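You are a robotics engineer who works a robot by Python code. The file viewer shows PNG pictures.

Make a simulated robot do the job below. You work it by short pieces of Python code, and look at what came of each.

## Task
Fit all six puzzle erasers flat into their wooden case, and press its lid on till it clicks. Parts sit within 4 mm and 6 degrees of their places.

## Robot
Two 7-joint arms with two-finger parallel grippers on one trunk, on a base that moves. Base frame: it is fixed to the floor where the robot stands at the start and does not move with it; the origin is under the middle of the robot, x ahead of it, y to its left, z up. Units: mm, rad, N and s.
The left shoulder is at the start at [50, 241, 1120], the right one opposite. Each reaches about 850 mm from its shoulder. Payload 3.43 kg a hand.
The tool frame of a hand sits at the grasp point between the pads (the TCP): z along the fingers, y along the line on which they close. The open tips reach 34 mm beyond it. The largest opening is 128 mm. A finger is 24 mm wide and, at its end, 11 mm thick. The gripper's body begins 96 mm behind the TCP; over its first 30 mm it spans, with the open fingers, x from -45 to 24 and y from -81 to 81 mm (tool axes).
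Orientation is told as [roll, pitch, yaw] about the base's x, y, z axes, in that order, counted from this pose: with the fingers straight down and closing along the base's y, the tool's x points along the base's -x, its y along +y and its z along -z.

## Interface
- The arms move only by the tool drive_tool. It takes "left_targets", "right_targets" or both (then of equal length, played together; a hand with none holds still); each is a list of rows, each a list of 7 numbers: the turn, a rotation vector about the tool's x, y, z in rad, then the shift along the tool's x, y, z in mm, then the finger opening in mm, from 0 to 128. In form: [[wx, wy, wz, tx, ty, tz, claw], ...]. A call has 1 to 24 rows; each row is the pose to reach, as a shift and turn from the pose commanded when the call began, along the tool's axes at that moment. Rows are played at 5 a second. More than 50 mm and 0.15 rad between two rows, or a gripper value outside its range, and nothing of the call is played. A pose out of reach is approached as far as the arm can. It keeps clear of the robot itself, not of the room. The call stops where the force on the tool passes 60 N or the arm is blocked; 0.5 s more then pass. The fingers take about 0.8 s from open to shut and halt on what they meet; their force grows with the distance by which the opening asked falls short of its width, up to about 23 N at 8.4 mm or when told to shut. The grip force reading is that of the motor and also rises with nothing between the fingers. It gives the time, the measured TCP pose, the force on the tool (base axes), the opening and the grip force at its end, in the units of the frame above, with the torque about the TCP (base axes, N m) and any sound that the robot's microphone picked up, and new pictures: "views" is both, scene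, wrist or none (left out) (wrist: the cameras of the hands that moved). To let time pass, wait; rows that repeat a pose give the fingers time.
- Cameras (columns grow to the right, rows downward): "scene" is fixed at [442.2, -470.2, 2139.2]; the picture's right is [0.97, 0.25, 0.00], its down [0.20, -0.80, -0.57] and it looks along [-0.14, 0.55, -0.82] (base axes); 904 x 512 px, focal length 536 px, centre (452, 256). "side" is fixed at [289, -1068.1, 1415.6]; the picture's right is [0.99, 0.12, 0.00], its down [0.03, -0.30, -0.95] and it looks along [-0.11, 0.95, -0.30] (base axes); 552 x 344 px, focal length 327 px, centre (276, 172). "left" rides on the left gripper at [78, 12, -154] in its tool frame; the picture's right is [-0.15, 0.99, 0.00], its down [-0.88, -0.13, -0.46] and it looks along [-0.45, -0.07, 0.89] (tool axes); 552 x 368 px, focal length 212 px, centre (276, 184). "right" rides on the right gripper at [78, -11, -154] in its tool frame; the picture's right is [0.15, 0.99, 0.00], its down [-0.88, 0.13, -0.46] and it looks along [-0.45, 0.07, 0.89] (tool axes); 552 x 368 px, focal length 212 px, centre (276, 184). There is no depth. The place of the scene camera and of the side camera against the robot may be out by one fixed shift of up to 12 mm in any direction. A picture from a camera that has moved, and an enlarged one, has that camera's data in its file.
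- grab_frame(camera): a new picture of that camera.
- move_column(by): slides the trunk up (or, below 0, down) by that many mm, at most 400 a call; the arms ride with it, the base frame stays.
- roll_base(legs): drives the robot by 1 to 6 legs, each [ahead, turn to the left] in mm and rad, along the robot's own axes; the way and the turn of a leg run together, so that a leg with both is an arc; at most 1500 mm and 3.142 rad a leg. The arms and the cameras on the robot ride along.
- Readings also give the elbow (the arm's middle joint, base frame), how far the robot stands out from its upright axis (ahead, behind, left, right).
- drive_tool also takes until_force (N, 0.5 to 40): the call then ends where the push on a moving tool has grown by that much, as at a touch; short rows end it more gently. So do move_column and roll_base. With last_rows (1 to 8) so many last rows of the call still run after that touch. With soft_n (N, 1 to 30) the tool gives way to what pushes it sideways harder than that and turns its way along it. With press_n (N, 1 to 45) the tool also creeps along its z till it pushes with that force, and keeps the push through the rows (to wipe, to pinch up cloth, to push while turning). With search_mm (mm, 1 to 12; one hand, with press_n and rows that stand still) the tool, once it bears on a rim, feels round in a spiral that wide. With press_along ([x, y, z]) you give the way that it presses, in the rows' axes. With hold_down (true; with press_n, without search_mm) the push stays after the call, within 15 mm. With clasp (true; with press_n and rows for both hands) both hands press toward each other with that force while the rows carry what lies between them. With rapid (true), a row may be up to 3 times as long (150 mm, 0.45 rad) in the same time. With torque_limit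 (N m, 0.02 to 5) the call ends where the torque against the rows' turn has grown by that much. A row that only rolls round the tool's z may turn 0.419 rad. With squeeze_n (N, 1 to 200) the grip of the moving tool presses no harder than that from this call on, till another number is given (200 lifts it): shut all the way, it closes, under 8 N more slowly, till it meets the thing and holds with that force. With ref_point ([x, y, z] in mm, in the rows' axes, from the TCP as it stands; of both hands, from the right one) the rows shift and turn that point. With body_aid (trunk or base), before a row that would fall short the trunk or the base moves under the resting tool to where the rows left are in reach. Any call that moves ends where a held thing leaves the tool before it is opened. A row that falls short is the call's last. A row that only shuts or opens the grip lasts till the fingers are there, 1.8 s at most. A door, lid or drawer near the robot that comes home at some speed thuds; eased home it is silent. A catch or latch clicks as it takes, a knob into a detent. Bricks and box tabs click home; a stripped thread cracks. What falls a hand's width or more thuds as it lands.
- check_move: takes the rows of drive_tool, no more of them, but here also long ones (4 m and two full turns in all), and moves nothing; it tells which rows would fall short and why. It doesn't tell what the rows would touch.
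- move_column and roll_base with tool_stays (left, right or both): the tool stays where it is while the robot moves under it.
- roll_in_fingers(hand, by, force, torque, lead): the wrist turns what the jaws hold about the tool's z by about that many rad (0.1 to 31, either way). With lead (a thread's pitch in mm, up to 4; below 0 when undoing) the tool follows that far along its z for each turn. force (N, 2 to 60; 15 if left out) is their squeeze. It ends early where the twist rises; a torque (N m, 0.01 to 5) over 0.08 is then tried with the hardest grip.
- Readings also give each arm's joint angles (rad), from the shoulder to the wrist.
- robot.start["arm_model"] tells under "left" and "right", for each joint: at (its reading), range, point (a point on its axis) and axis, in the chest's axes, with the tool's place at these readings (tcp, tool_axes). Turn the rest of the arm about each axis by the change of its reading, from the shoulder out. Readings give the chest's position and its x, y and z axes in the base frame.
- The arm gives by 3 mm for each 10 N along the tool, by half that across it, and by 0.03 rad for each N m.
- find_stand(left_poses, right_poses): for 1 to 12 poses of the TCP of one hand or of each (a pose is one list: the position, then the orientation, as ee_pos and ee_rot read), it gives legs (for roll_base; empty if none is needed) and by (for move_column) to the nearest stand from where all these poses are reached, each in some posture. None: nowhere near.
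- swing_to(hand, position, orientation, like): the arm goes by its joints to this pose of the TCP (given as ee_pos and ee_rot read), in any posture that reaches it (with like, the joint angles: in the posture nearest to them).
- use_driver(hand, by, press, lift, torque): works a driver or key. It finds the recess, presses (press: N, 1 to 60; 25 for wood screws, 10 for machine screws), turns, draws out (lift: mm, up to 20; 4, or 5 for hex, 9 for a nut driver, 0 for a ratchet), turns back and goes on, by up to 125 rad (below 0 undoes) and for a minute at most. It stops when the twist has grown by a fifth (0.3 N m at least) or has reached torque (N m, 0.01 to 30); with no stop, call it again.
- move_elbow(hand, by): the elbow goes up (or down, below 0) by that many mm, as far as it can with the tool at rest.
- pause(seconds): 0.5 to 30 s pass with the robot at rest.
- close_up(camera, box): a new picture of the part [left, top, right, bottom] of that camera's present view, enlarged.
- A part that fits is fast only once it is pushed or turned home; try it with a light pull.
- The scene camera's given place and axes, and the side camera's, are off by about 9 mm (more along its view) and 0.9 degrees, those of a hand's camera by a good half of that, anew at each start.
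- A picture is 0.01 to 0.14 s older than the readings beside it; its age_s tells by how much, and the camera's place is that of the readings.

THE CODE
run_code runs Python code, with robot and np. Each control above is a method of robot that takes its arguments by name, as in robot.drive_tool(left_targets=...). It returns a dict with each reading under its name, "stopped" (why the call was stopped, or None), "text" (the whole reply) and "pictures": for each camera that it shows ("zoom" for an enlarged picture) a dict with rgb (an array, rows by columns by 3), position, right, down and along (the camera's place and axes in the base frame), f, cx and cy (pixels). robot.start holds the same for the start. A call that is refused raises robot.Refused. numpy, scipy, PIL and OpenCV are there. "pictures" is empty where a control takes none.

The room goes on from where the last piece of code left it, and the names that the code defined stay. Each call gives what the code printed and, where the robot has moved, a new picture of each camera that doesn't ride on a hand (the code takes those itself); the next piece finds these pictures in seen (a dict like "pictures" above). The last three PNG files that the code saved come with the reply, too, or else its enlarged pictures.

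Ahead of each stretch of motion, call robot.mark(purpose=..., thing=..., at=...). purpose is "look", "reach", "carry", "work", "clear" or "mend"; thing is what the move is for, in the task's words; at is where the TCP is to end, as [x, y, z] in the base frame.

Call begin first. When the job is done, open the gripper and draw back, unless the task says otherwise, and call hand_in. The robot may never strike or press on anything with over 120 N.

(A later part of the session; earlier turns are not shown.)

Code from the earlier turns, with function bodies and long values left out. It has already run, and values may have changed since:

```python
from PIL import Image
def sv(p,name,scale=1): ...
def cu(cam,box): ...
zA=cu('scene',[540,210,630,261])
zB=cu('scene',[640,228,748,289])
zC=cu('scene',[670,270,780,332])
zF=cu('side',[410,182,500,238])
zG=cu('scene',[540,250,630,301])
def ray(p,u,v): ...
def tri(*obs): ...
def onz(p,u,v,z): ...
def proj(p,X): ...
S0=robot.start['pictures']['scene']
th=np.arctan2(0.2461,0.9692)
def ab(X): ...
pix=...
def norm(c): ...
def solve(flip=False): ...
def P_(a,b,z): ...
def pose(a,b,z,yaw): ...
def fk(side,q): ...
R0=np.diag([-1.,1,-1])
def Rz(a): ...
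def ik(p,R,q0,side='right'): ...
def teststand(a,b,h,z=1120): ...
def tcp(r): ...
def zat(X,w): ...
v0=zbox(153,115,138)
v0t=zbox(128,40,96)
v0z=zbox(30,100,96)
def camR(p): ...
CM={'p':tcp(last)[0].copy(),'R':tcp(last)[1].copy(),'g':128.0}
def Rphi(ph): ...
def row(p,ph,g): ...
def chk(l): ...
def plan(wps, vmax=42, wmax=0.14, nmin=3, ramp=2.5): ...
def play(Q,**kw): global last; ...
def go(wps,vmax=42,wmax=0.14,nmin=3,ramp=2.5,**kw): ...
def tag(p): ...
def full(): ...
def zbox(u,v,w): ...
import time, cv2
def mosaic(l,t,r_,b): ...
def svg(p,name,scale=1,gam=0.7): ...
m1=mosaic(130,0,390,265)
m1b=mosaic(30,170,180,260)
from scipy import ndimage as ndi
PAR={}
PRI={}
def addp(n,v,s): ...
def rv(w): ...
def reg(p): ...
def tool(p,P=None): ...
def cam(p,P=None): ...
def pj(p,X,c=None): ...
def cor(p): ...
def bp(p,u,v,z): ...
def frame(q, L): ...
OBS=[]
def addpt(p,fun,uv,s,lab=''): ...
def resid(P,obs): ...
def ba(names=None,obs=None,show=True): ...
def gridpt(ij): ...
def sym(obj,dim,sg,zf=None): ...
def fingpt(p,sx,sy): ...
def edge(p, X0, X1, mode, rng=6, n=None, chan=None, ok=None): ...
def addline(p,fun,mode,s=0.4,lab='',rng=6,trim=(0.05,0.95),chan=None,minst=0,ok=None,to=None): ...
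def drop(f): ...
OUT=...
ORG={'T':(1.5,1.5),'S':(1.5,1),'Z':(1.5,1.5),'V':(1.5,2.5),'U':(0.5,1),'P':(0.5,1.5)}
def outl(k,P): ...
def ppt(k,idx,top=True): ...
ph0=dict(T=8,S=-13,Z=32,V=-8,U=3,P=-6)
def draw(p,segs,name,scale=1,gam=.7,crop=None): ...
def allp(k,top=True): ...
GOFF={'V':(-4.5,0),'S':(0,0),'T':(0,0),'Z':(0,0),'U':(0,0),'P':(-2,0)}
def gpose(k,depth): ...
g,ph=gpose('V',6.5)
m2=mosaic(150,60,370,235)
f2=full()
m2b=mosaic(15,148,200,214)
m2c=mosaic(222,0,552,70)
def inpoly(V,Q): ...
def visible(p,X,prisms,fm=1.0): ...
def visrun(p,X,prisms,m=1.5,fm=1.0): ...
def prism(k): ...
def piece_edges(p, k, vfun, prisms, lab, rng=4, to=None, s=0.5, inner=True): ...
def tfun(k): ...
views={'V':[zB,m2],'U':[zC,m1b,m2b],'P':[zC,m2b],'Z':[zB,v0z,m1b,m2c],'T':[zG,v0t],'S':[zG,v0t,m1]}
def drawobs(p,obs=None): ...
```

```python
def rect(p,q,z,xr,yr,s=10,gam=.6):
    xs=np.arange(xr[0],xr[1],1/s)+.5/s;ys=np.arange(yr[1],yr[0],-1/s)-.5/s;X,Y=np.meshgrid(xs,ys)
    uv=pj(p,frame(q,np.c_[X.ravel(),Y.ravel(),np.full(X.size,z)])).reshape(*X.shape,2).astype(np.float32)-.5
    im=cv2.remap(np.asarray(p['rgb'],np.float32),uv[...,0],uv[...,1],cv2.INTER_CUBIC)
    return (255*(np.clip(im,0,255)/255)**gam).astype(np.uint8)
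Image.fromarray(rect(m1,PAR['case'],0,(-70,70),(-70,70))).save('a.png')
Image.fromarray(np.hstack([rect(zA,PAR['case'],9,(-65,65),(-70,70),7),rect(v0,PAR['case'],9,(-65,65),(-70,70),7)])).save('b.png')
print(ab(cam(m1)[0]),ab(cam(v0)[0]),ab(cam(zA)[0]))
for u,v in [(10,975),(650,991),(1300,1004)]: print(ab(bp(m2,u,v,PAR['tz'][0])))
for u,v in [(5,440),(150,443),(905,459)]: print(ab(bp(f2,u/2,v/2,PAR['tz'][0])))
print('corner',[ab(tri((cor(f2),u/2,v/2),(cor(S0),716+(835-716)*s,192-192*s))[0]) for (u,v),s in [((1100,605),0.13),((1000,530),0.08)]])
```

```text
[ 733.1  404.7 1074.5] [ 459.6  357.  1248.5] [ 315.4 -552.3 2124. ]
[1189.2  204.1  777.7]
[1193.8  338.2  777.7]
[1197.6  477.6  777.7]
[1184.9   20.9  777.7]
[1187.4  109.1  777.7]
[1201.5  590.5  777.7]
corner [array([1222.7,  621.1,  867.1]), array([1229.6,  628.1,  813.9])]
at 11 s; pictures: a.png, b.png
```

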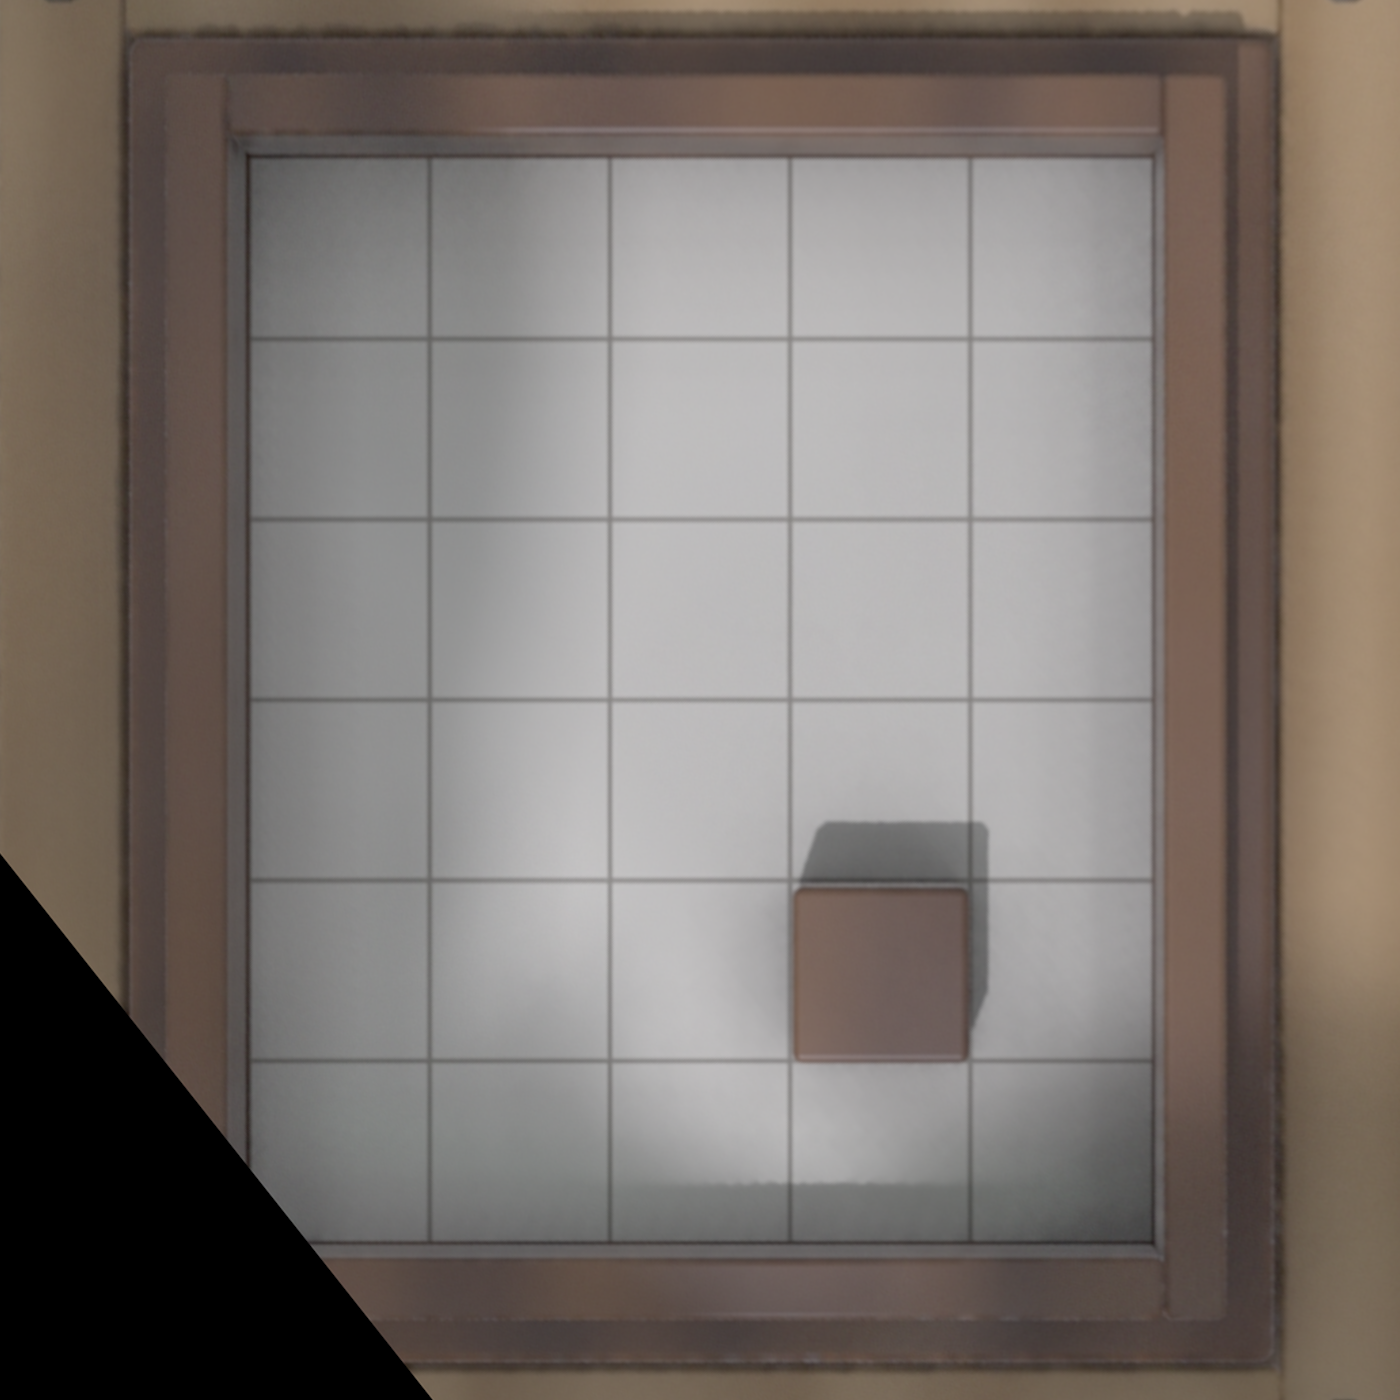

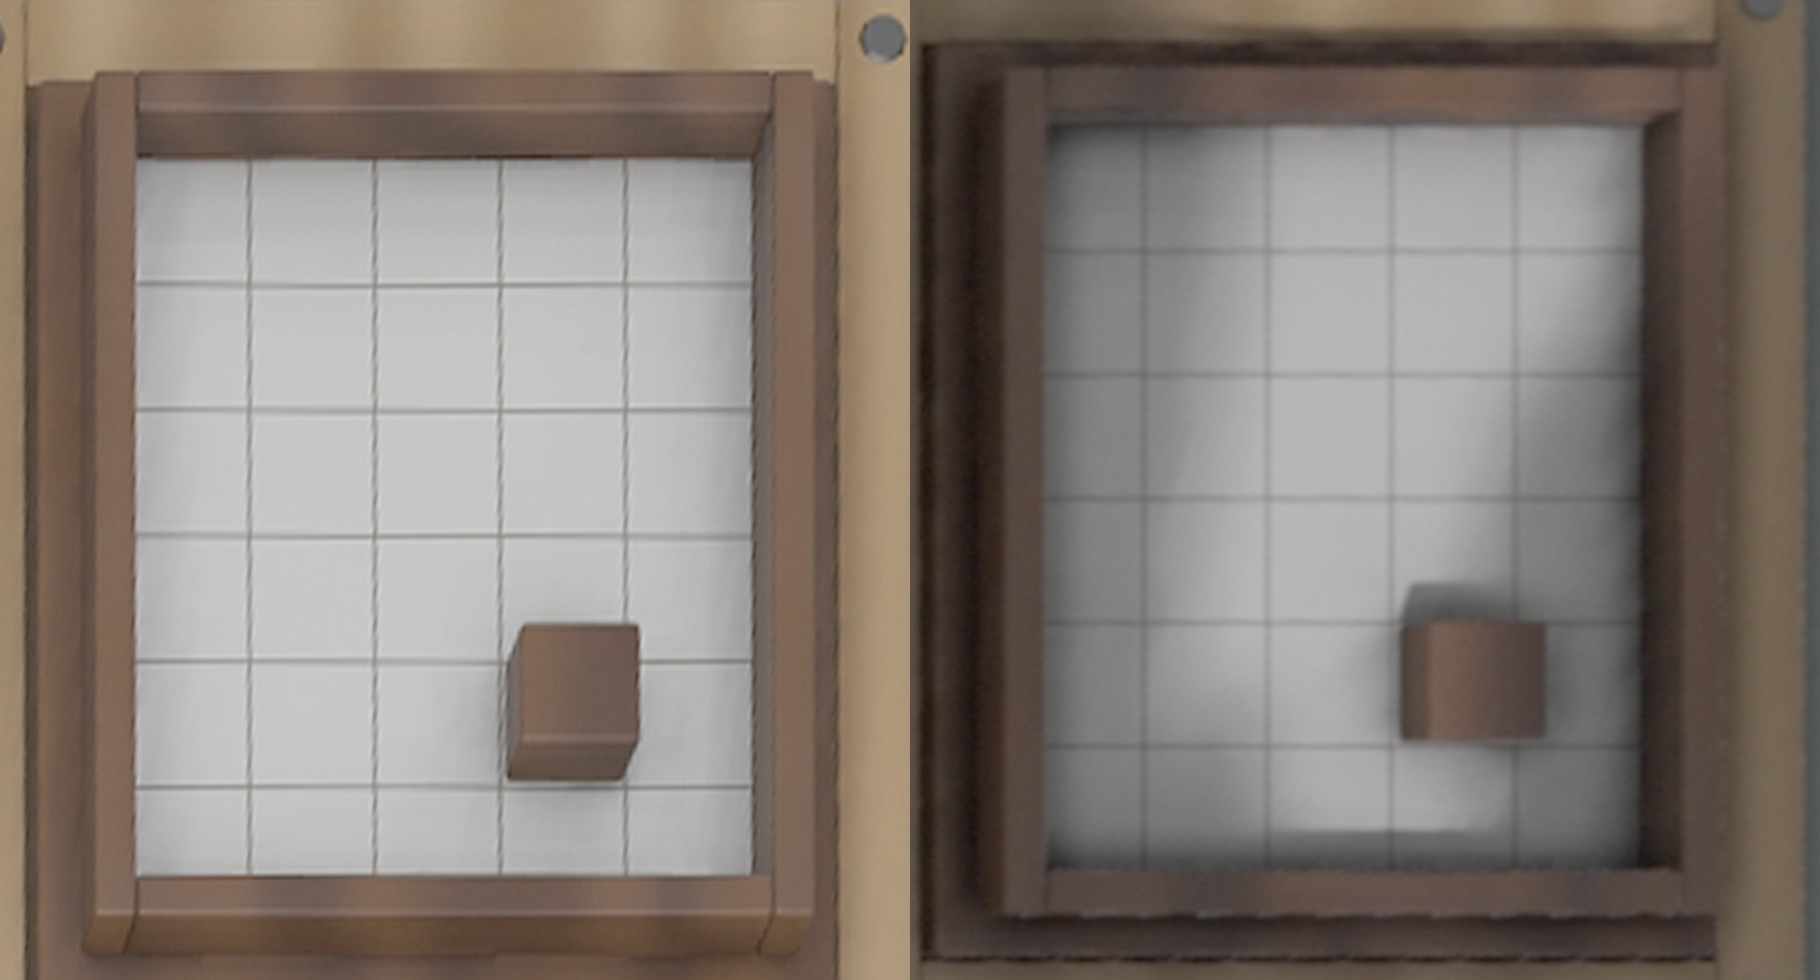

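```python
PRI['pitch']=(np.array([18.]),np.array([.01]));PRI['ph']=(np.array([18.]),np.array([.05]));PRI['bev']=(np.array([1.]),np.array([.4]))
ba(show=['he','case','clr','ph','tz','V','bev','fing'])
def toolphi(R): return np.degrees(np.arctan2(-R[1,0],-R[0,0])-th)
def wrap(d): return (d+180)%360-180
def cmd_for(p,g,ph):
    # command that brings the fingertips to where a vertical tool at (g,ph) has them
    t,R=tool(p);tip=t+R@[0,0,34]
    return p['cmd'][0]+(g-[0,0,34]-tip),p['cmd'][1]+wrap(ph-toolphi(R))
g,ph=cmd_for(m2,*gpose('V',7));print(ab(g),ph)
go([(g,ph,30)],vmax=14,ramp=1.5)
play(np.array([np.r_[g,ph,0]]),squeeze_n=16)
m3=mosaic(200,120,340,215);svg(m3,'a.png',1.5)
```

```text
cost 183.3 n 530
  he [2.75 0.98 3.44 3.31 5.71 1.54] +- [0.51 0.24 1.16 1.03 0.95 1.25]
  case [715.92 415.95 790.6   -1.77] +- [0.51 0.52 1.27 0.08]
  fing [11.49  0.38 33.91] +- [0.14 0.32 0.5 ]
  clr [0.35] +- [0.02]
  ph [17.98] +- [0.05]
  tz [778.26] +- [1.27]
  V [1108.68  358.67   -8.07] +- [0.6  0.58 0.17]
  bev [1.16] +- [0.08]
[1104.2  360.5  823.6] -8.096526739516392
t 11.9 cmd [1104.2  360.5  823.6] -8.1 meas [1104.1  360.1  822.5] [0.002, 0.005] -8.35 F [0.7, 0.1, 0.6] open 30.4 gf 0.1 elbow [ 962.  102. 1115.] q [1.588, 1.281, -1.819, 1.087, -1.452, 1.368, -1.866] chest [377.7, 169.2, 1118.7] {"right joints allow a turn about the tool's z of": [4.887, -1.047]}
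t 13.3 cmd [1104.2  360.5  823.6] -8.1 meas [1104.   360.1  822.5] [0.0, 0.005] -8.35 F [-0.1, -0.3, -0.2] open 16.4 gf 15.1 elbow [ 963.  103. 1114.] q [1.588, 1.281, -1.819, 1.087, -1.452, 1.37, -1.864] chest [377.7, 169.2, 1118.7] {'left_mean force': [-0.06, 0.23, -0.22], 'right_mean force': [0.16, -0.23, -0.01], "right joints allow a turn about the tool's z of": [4.887, -1.047]}
at 13 s; pictures: scene, side, a.png
```

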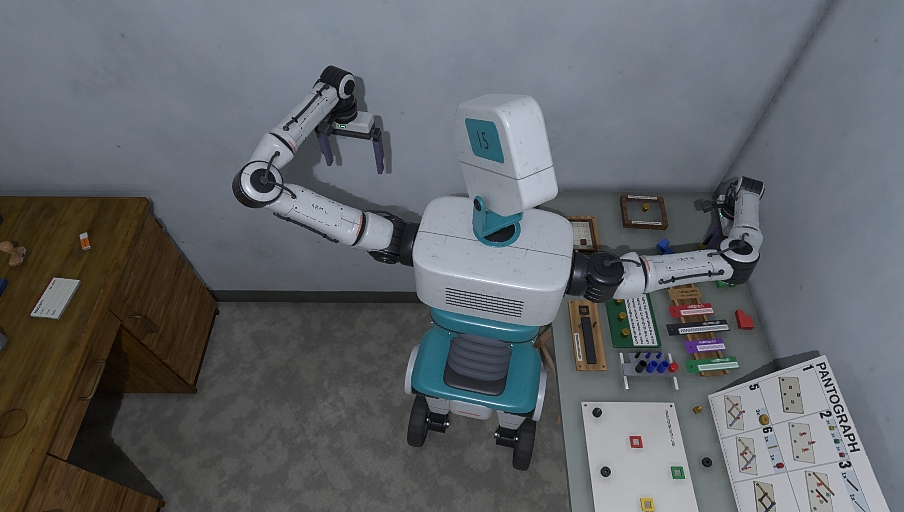

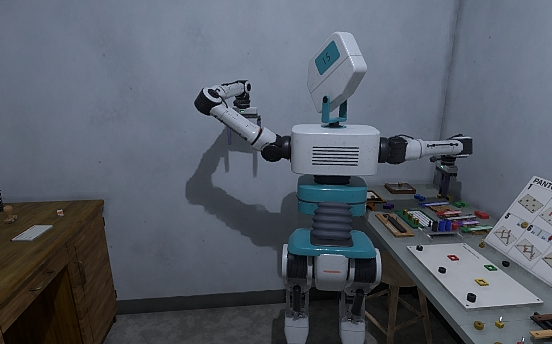

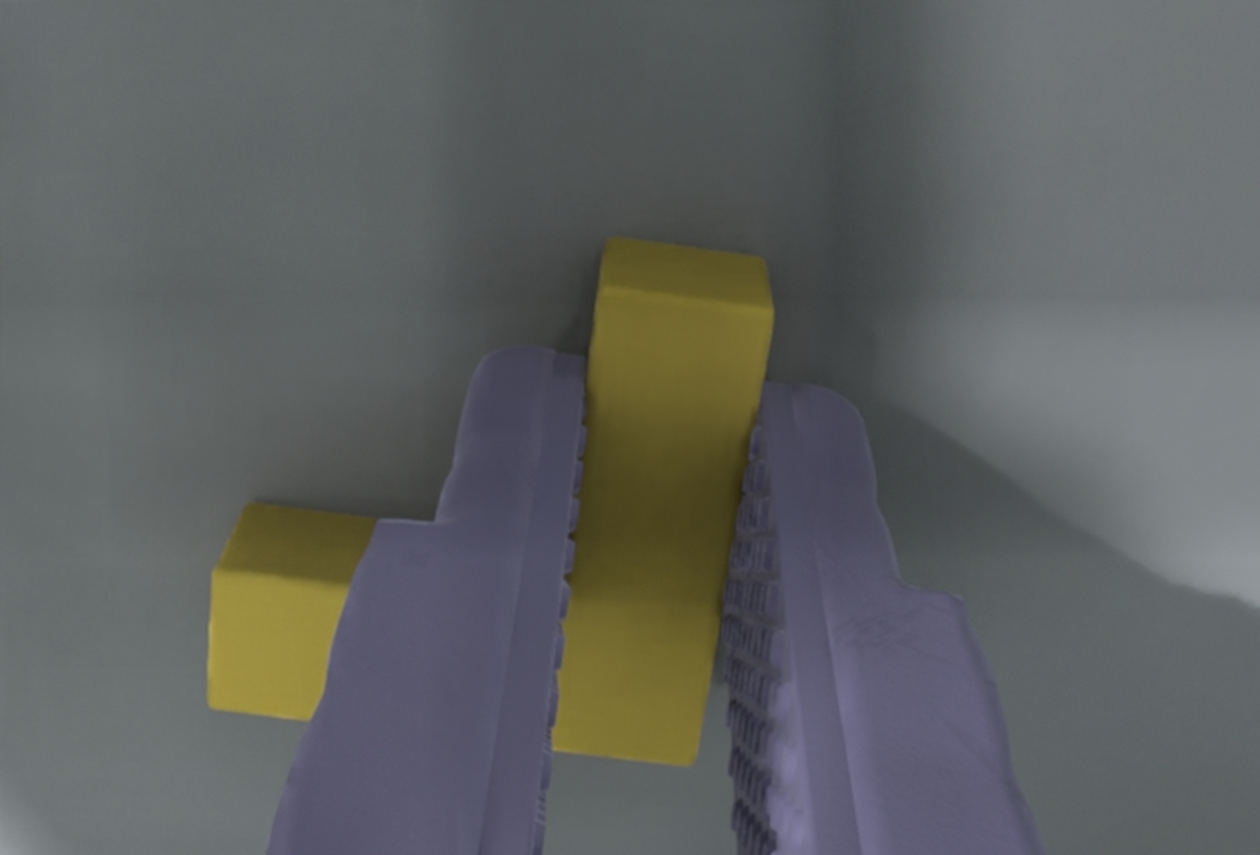

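```python
TG={'V':(36,-27,-90),'S':(-18,-36,0),'T':(-18,-9,90),'Z':(0,9,90),'U':(-36,36,0),'P':(36,27,-180)}
def hpose(p,key,P=None):
    P=P or PAR;t,R=tool(p,P);Rw=R@R0;h=P[key]   # h: x,y (piece axes), depth, rot mrad
    return t+Rw@np.array([h[0],h[1],-34+h[2]]),Rw@rv(h[3:])
def hfun(p,k,key):
    def f(P):
        c,R=hpose(p,key,P);o=outl(k,P);T=c+np.c_[o,np.zeros(len(o))]@R.T;return T,T-R[:,2]*P['ph'][0]
    return f
def fit_hand(p,k,h0,sd=(2,.6,1.5,15,15,8),rngs=(8,4,3)):
    key='h'+k;addp(key,h0,sd);reg(p);f=hfun(p,k,key)
    for r_ in rngs:
        ob=[];T,Bm=f(PAR);n=piece_edges(p,k,f,[(T,Bm[:,2].mean()+.5,T[:,2].mean()-.3)],'h',r_,to=ob);ba([key],ob,show=(r_==rngs[-1]))
    h=PAR[key].copy();return h,ob
hV,ob=fit_hand(m3,'V',[4.5,0,7,0,0,0])
draw(m3,drawobs(m3,ob),'b.png',1.5)
def place_pose(k,h,above,bias=(0,0)):
    q=PAR['case'];x,y,r_=TG[k];ph=q[3]+r_-np.degrees(h[5]*1e-3)
    c=frame(q,[x+bias[0],y+bias[1],above+PAR['ph'][0]])[0]
    return c-Rz(np.radians(ph)+th)@np.array([h[0],h[1],-34+h[2]]),ph
print(ab(place_pose('V',hV,14)[0]))
assert abs(hV[2]-7)<1.5 and abs(hV[0]-4.5)<1.5
g,ph=place_pose('V',hV,14.5)
robot.mark(purpose='carry',thing='yellow puzzle eraser',at=place_pose('V',hV,0)[0].tolist())
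s=CM['p'].copy()
def arc(s,ph0,e,ph1,top,g0,g1=None,f=0.1):
    g1=g0 if g1 is None else g1
    d=e-s;L=np.linalg.norm(d[:2]);f=min(0.2,18/L)
    a=s+d*f;a[2]=top-(top-s[2])*0.2;m=s+d*.5;m[2]=top;b=s+d*(1-f);b[2]=top-(top-e[2])*0.35
    return [(a,ph0+(ph1-ph0)*f,g0+(g1-g0)*f),(m,(ph0+ph1)/2,(g0+g1)/2),(b,ph0+(ph1-ph0)*(1-f*.5),g1),(e,ph1,g1)]
go(arc(s,CM['phi'],g,ph,878,0))
m4=mosaic(120,0,400,235)
hV,ob=fit_hand(m4,'V',hV,(.7,.4,.7,15,15,8))
def gridsegs(): return [(gridpt([(i,0),(i,6)])(PAR),(0,255,0)) for i in range(6)]+[(gridpt([(0,j),(5,j)])(PAR),(0,255,0)) for j in range(7)]
draw(m4,drawobs(m4,ob)+gridsegs(),'a.png')
```

```text
cost 1.4 n 12
  hV [  4.77   0.09   7.59  -3.5  -10.74   3.46] +- [0.15 0.06 0.37 7.45 5.96 3.02]
[751.1 392.6 849. ]
t 16.5 cmd [751.1 392.6 849.5] -91.96 meas [749.9 391.7 848.2] [0.002, -0.001] -92.06 F [0.0, 0.9, -1.5] open 16.4 gf 15.3 elbow [ 944.  169. 1132.] q [1.672, 1.056, -1.815, 2.084, -1.606, 1.412, 0.829] chest [377.8, 169.1, 1119.2] {"right joints allow a turn about the tool's z of": [2.094, -3.84]}
cost 4.3 n 12
  hV [ 4.84 -0.04  7.95  7.98  7.34  3.7 ] +- [0.14 0.06 0.35 7.26 5.98 2.9 ]
at 17 s; pictures: scene, side, b.png, a.png
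```

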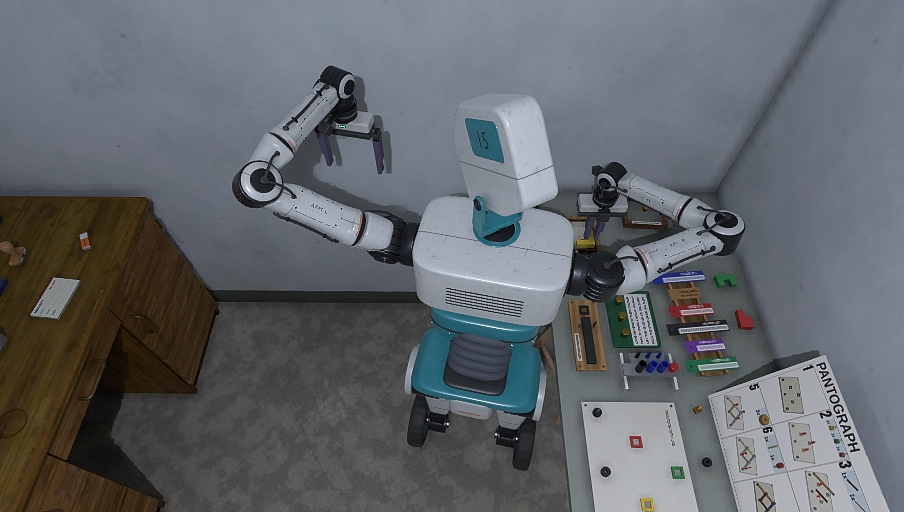

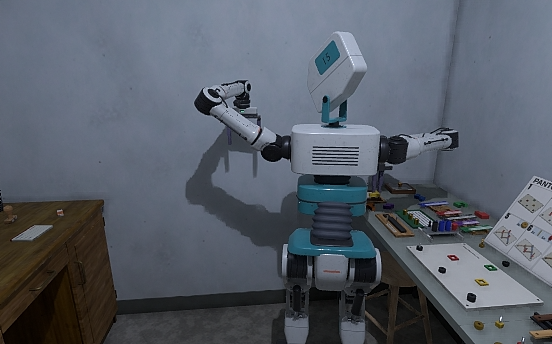

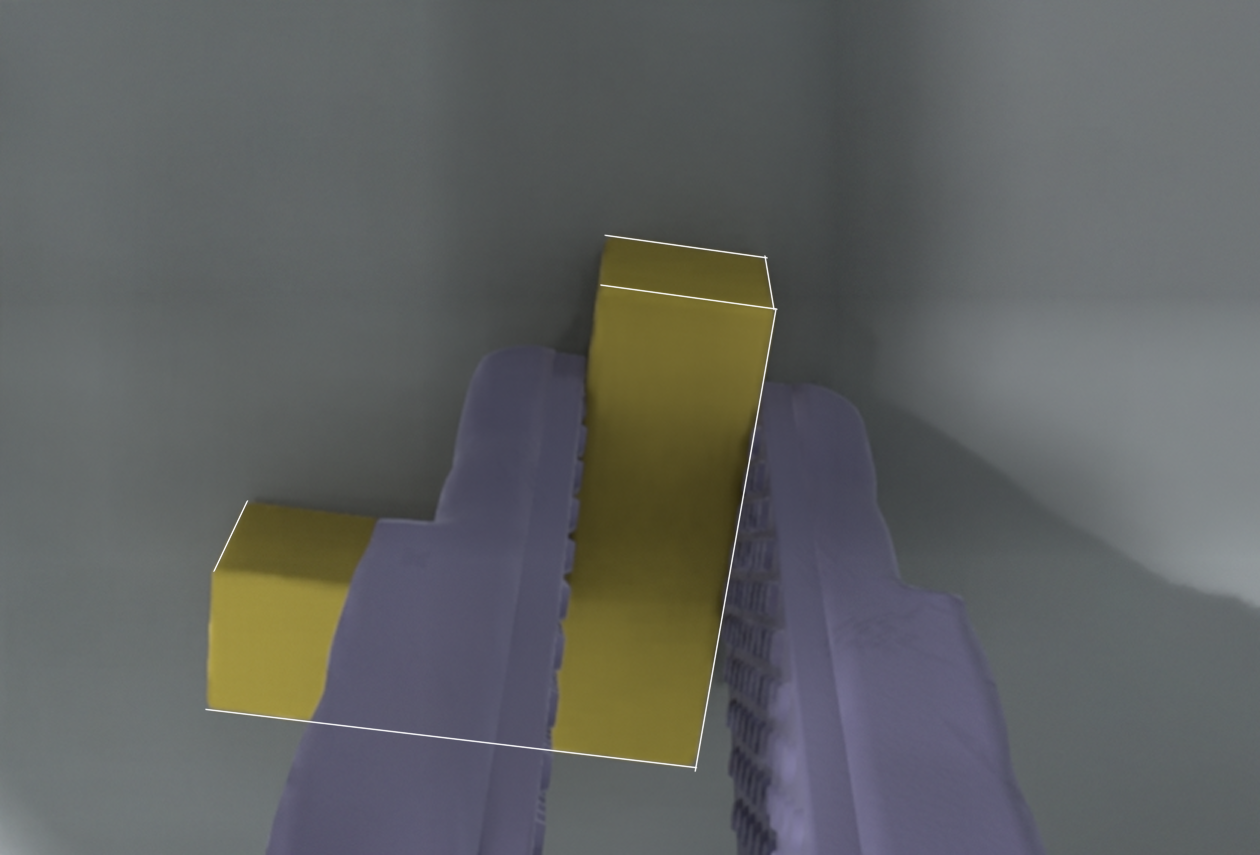

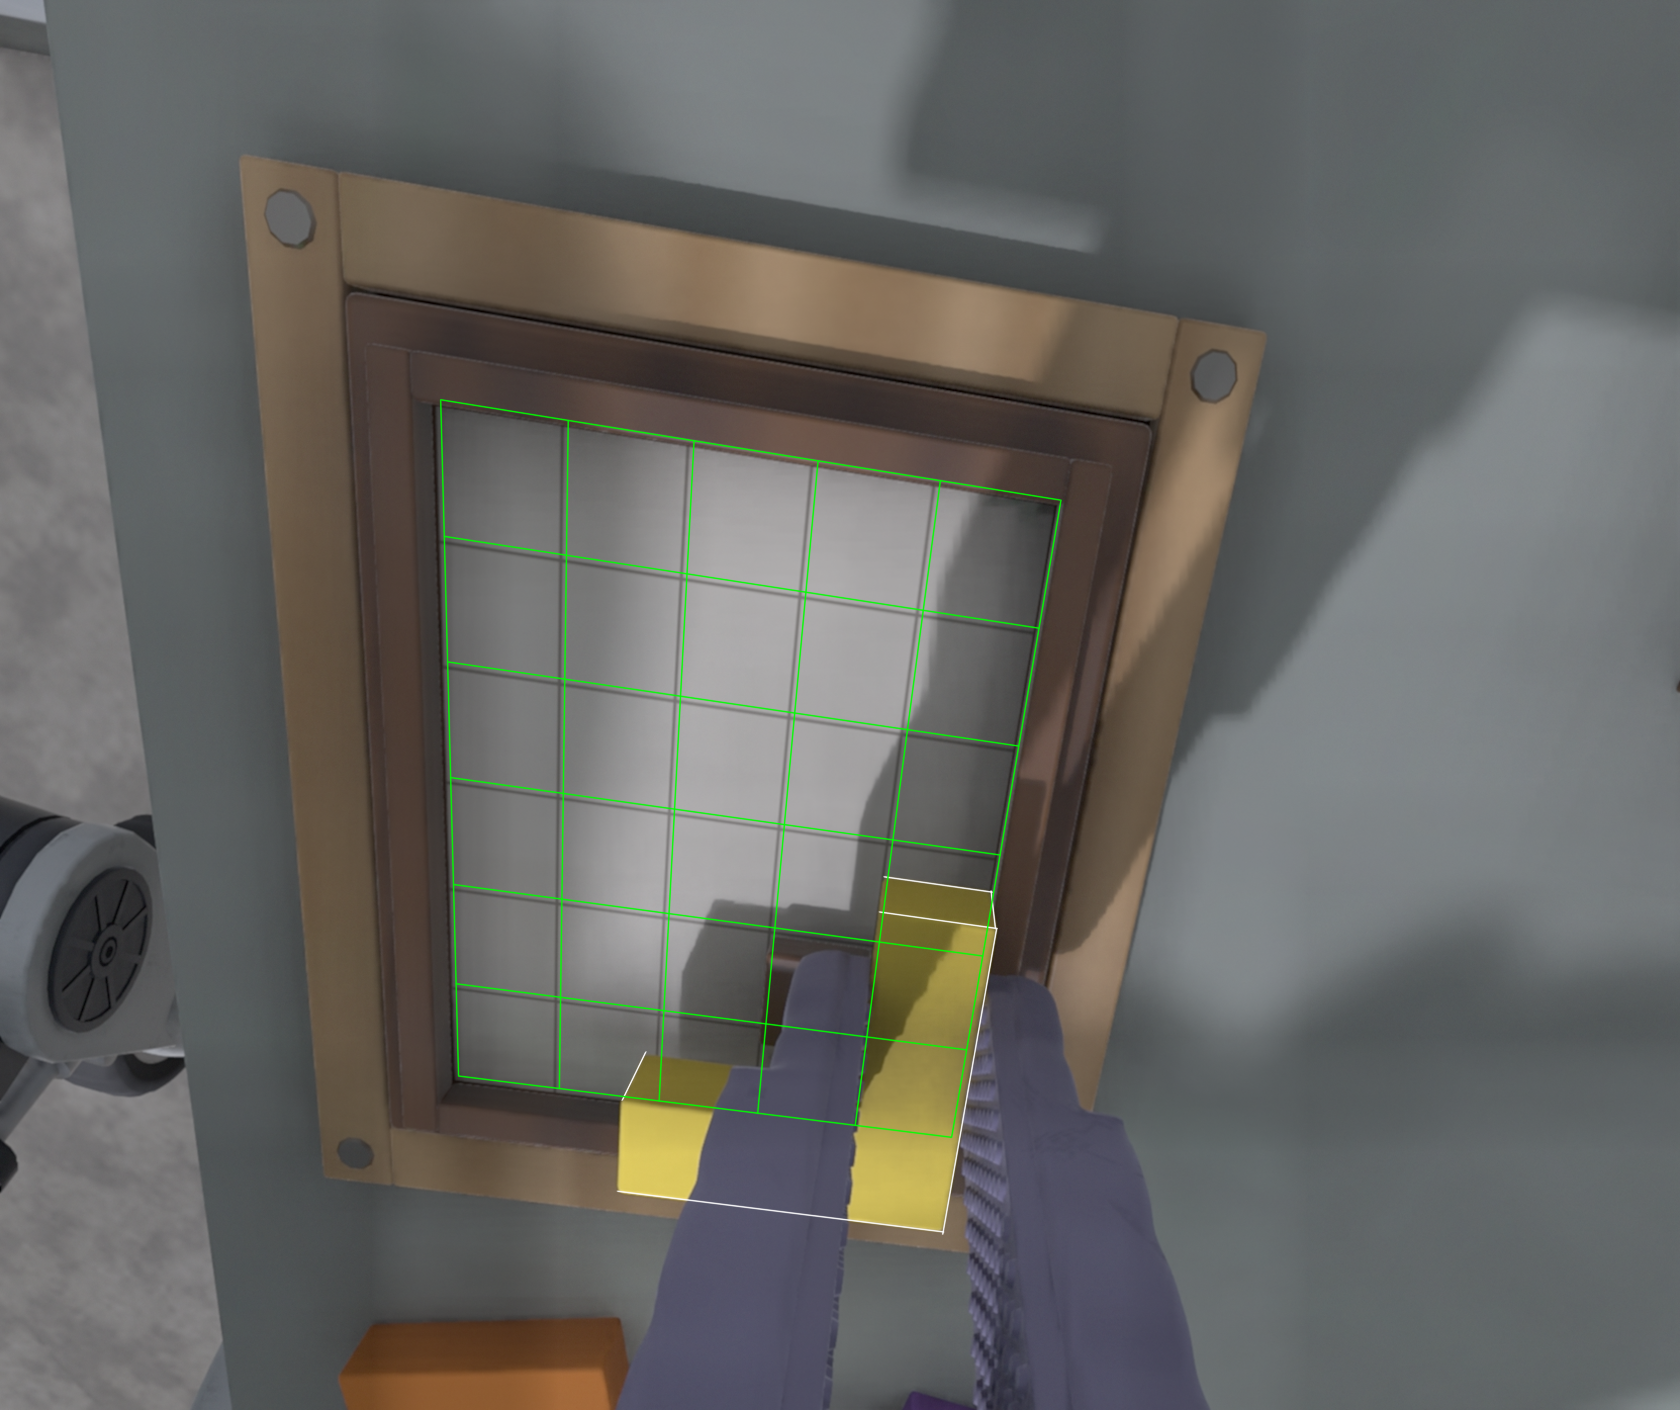

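```python
def boxp(x0,x1,y0,y1,z0,z1):
    q=PAR['case'];return (frame(q,[(x0,y0,0),(x0,y1,0),(x1,y1,0),(x1,y0,0)]),q[2]+z0,q[2]+z1)
def case_prisms(): return [boxp(-51.3,-45.3,-60.3,60.3,0,9),boxp(45.3,51.3,-60.3,60.3,0,9),boxp(-51,51,-60.3,-54.3,0,9),boxp(-51,51,54.3,60.3,0,9),boxp(8,28,-37,-17,0,9)]
def grow(T,m):
    e1=T-np.roll(T,1,0);e2=np.roll(T,-1,0)-T
    nr=lambda e:np.c_[-e[:,1],e[:,0],0*e[:,0]]/np.linalg.norm(e,axis=1)[:,None]
    return T+(nr(e1)+nr(e2))*m
def fprism(f,m=0):
    T,Bm=f(PAR);return (grow(T,m),Bm[:,2].mean()+.5-m,T[:,2].mean()-.3+m)
def add_grid(p,prisms,rng):
    drop(lambda o:o[0] is p and o[5]=='g');n=0
    for ij in [[(i,0),(i,6)] for i in range(1,5)]+[[(0,j),(5,j)] for j in range(1,6)]:
        f=gridpt(ij)
        for tr in visrun(p,f(PAR),prisms+case_prisms(),2.0,2.0):
            if tr[1]-tr[0]>0.08 and addline(p,f,'dark',.3,'g',rng,tr) is not None:n+=1
    return n
def add_screws(p,prisms):
    drop(lambda o:o[0] is p and o[5] in ('sc',''));n=0
    for sg in [(-1,1),(1,1),(-1,-1),(1,-1)]:
        f=sym('case','screw',[sg]);X=f(PAR)[0];uv=pj(p,X)[0];H,W=p['rgb'].shape[:2]
        if not(30<uv[0]<W-30 and 30<uv[1]<H-30): continue
        if not all(visible(p,X+np.array([4*np.cos(a),4*np.sin(a),0]),prisms+case_prisms()) for a in np.arange(0,6.2,.78)): continue
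        c=np.array(sg)*PAR['screw'][:2];im=rect(p,PAR['case'],PAR['screw'][2],(c[0]-5,c[0]+5),(c[1]-5,c[1]+5),10,1).astype(float)
        s=ndi.gaussian_filter((im[...,0]-im[...,2])/(im.sum(2)+1),1);lo=np.median(s[40:60,40:60]);hi=np.median(np.r_[s[:3].ravel(),s[-3:].ravel(),s[:,:3].ravel(),s[:,-3:].ravel()])
        lab,_=ndi.label(s<(lo+hi)/2);m=lab==lab[50,50];r_=np.sqrt(m.sum()/np.pi)/10
        if not 2.6<r_<3.8: print('screw?',sg,r_);continue
        cy,cx=ndi.center_of_mass(m);Xm=frame(PAR['case'],[c[0]-5+(cx+.5)/10,c[1]+5-(cy+.5)/10,PAR['screw'][2]])
        addpt(p,f,pj(p,Xm),.5,'sc');n+=1
    return n
def in_case(X):
    q=PAR['case'];return (np.atleast_2d(X)-P_(*q[:3]))@Rz(np.radians(q[3])+th)
def nominal(k):
    x,y,r_=TG[k];return outl(k,PAR)@Rz(np.radians(r_))[:2,:2].T+[x,y]
def offset(k,V):
    L=in_case(V);N=nominal(k);a=N-N.mean(0);b=L[:,:2]-L[:,:2].mean(0)
    return L[:,:2].mean(0)-N.mean(0),np.degrees(np.arctan2((a[:,0]*b[:,1]-a[:,1]*b[:,0]).sum(),(a*b).sum())),L[:,2]
fV=hfun(m4,'V','hV')
print(add_screws(m1,[]),add_screws(zA,[]))
for r_ in (9,3):
    print(add_grid(m4,[fprism(fV,1.5)],r_),add_screws(m4,[fprism(fV,1.5)]))
    ba(show=['he','case','screw','fing','s0','s1','s2',reg(m4),'tz'] if r_==3 else False)
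hV,ob=fit_hand(m4,'V',[4.77,0.09,7.59,0,0,3.5],(.7,.4,.7,10,10,8))
T,Bm=fV(PAR);print(offset('V',T),offset('V',Bm))
print(ab(tool(m4)[0]),toolphi(tool(m4)[1]),tool(m4)[1][:,2])
print([ (r*o[4]).round(1) for o,r in zip(OBS,resid(PAR,OBS)) if o[0] is m4])
```

```text
3 4
9 3
9 3
cost 188.3 n 554
  he [3.03 0.96 2.77 3.47 5.76 1.35] +- [0.38 0.22 0.93 0.88 0.9  1.2 ]
  case [715.55 415.69 791.32  -1.75] +- [0.39 0.38 1.01 0.08]
  screw [64.95 73.95 -3.1 ] +- [0.06 0.06 0.1 ]
  fing [11.53  0.57 33.93] +- [0.13 0.25 0.49]
  s0 [-0.04 -0.28 -0.2   1.18  0.38 -0.22] +- [0.45 0.56 0.44 0.88 0.82 0.65]
  s1 [-0.32  0.4   0.09 -0.09  0.31 -0.31] +- [0.37 0.41 0.37 0.94 0.75 0.61]
  tz [778.96] +- [1.01]
  s2 [-0.07 -0.47  0.21 -0.34  0.65  0.85] +- [0.44 0.54 0.38 0.85 1.   0.7 ]
  s5 [ 0.41  0.36 -0.05  0.3   0.17 -0.17] +- [0.38 0.55 0.38 0.94 1.04 0.7 ]
cost 5.6 n 12
  hV [ 4.61 -0.04  8.42  1.74  5.6   3.68] +- [0.14 0.06 0.34 6.46 5.51 2.9 ]
(array([-0.553, -1.028]), np.float64(-0.0587449842469254), array([31.261, 31.013, 30.825, 30.906, 31.033, 31.2  ])) (array([-0.49 , -0.944]), np.float64(-0.058744984246928214), array([13.284, 13.036, 12.848, 12.929, 13.055, 13.223]))
[750.3 391.2 848. ] -92.01717108960095 [ 0.002 -0.001 -1.   ]
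[array([0.1, 0.1]), array([0.1, 0.1]), array([-0.1, -0.1]), array([-0.2, -0.2]), array([0.1, 0.1]), array([0.1, 0.1]), array([ 0.1, -0. ]), array([-0., -0.]), array([-0.1, -0.1]), array([-0.2,  0.3]), array([-0.1, -0.2]), array([-0.2,  0.1])]
at 17 s; pictures: none, as the robot has not moved
```

```python
def cvec(x,y,z): return Rz(np.radians(PAR['case'][3])+th)@np.array([x,y,z],float)
def lower(dxy,dph,zs,**kw):
    s=CM['p'].copy();ph=CM['phi']+dph
    return play(np.array([np.r_[s+cvec(dxy[0],dxy[1],-z),ph,CM['g']] for z in zs]),**kw)
def measure_held(k,h,others=(),box=(120,0,400,235),name='a.png',sd=(.7,.4,.7,10,10,8)):
    p=mosaic(*box);h,ob=fit_hand(p,k,h,sd);f=hfun(p,k,'h'+k)
    pr=[fprism(f,1.5)]+[fprism(cfun(o),1.0) for o in others]
    for r_ in (9,3):
        n=add_grid(p,pr,r_),add_screws(p,pr)
        ba([reg(p)],[o for o in OBS if o[0] is p],show=(r_==3))
    T,Bm=f(PAR);print('lines,screws',n,'top',offset(k,T),'\nbottom',offset(k,Bm))
    print('tool',ab(tool(p)[0]),toolphi(tool(p)[1]),tool(p)[1][:,2])
    draw(p,drawobs(p,ob),name)
    return p,h
r=lower((0.5,0.95),0,[1.2,2.6,4.2,6.2,8.4,10.4,11.9,12.9],until_force=3)
m5,hV=measure_held('V',hV)
```

```text
STOPPED stopped in row 6 (right hand): the force on the tool changed by as much as was asked; the commanded pose now lies on the row's line, as far along as the tool got
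t 18.1 cmd [750.  392.1 842.1] -91.96 meas [750.  392.1 842.1] [0.002, -0.002] -92.06 F [-0.5, -1.0, 0.1] open 16.4 gf 14.9 elbow [ 946.  171. 1129.] q [1.66, 1.049, -1.817, 2.072, -1.614, 1.403, 0.822] chest [377.7, 169.1, 1119.1] {"right joints allow a turn about the tool's z of": [2.094, -3.84], 'stopped in row 6 (right hand)': "the force on the tool changed by as much as was asked; the commanded pose now lies on the row's line, as far along as the tool got"}
cost 5.0 n 12
  hV [ 4.28 -0.02  8.63 10.39 -6.33  3.73] +- [0.14 0.06 0.32 6.7  5.28 2.78]
cost 9.7 n 24
  s6 [0.86 1.25 0.24 0.35 0.47 1.5 ] +- [0.05 0.05 0.1  0.79 0.98 0.33]
lines,screws (9, 3) top (array([-0.203,  1.305]), np.float64(0.03584920324659865), array([26.086, 26.54 , 25.933, 25.786, 26.196, 25.889])) 
bottom (array([0.002, 1.152]), np.float64(0.03584920324660216), array([8.11 , 8.565, 7.957, 7.81 , 8.22 , 7.913]))
tool [750.7 393.3 842.9] -91.92560524147952 [ 0.001 -0.002 -1.   ]
at 18 s; pictures: scene, side, a.png
```

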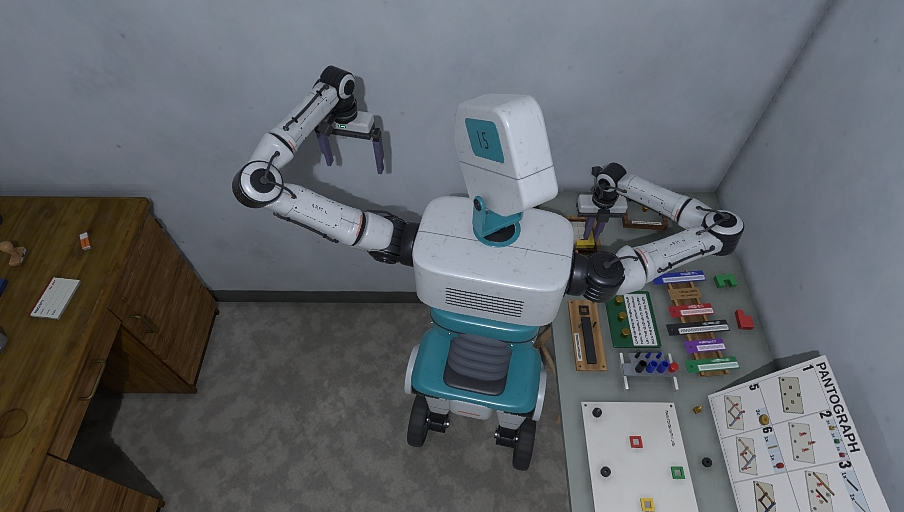

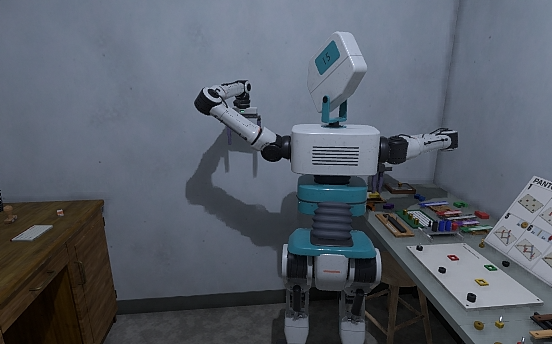

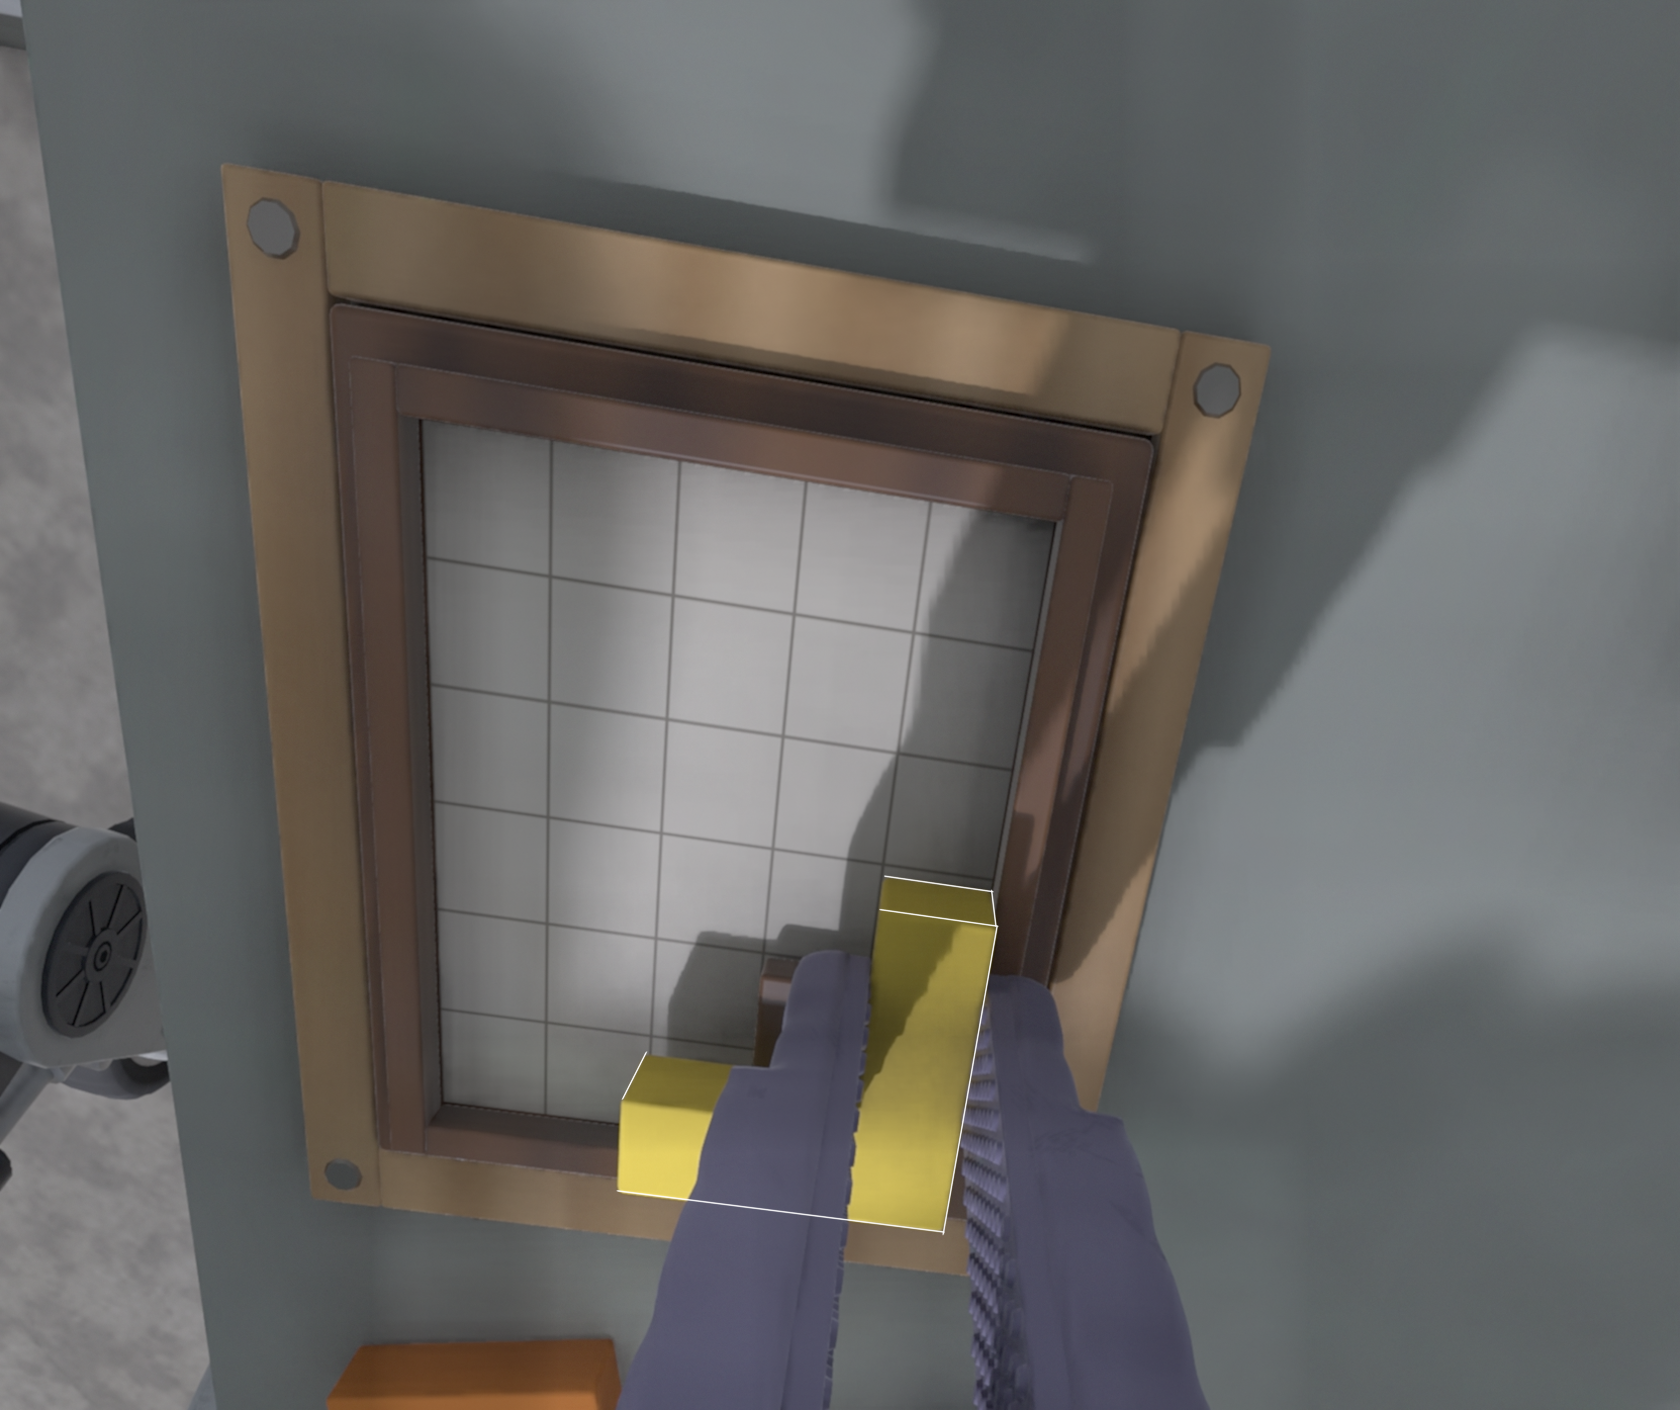

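```python
CM['p']=m4['cmd'][0]+cvec(0.5,0.95,0);CM['p'][2]=842.6
r=lower((0,-1.2),0,[-0.2])
m6,hV=measure_held('V',hV)
```

```text
t 18.4 cmd [751.6 392.4 842.8] -91.96 meas [750.1 392.1 842.1] [0.002, -0.002] -92.06 F [1.2, -0.6, -1.3] open 16.4 gf 14.6 elbow [ 946.  171. 1129.] q [1.66, 1.049, -1.817, 2.072, -1.613, 1.403, 0.822] chest [377.7, 169.1, 1119.1] {"right joints allow a turn about the tool's z of": [2.094, -3.84]}
cost 1.7 n 12
  hV [ 4.27 -0.03  8.59 13.45 -9.54  3.24] +- [0.14 0.06 0.32 6.59 5.25 2.75]
cost 9.2 n 24
  s7 [0.77 1.22 0.2  0.26 0.45 1.5 ] +- [0.05 0.05 0.1  0.79 0.98 0.33]
lines,screws (9, 3) top (array([-0.207,  1.341]), np.float64(0.006955475398271694), array([25.995, 26.628, 25.863, 25.657, 26.175, 25.747])) 
bottom (array([0.051, 1.128]), np.float64(0.006955475398269698), array([8.021, 8.654, 7.888, 7.683, 8.2  , 7.773]))
tool [750.7 393.3 842.9] -91.92649744426087 [ 0.001 -0.002 -1.   ]
at 18 s; pictures: scene, side, a.png
```

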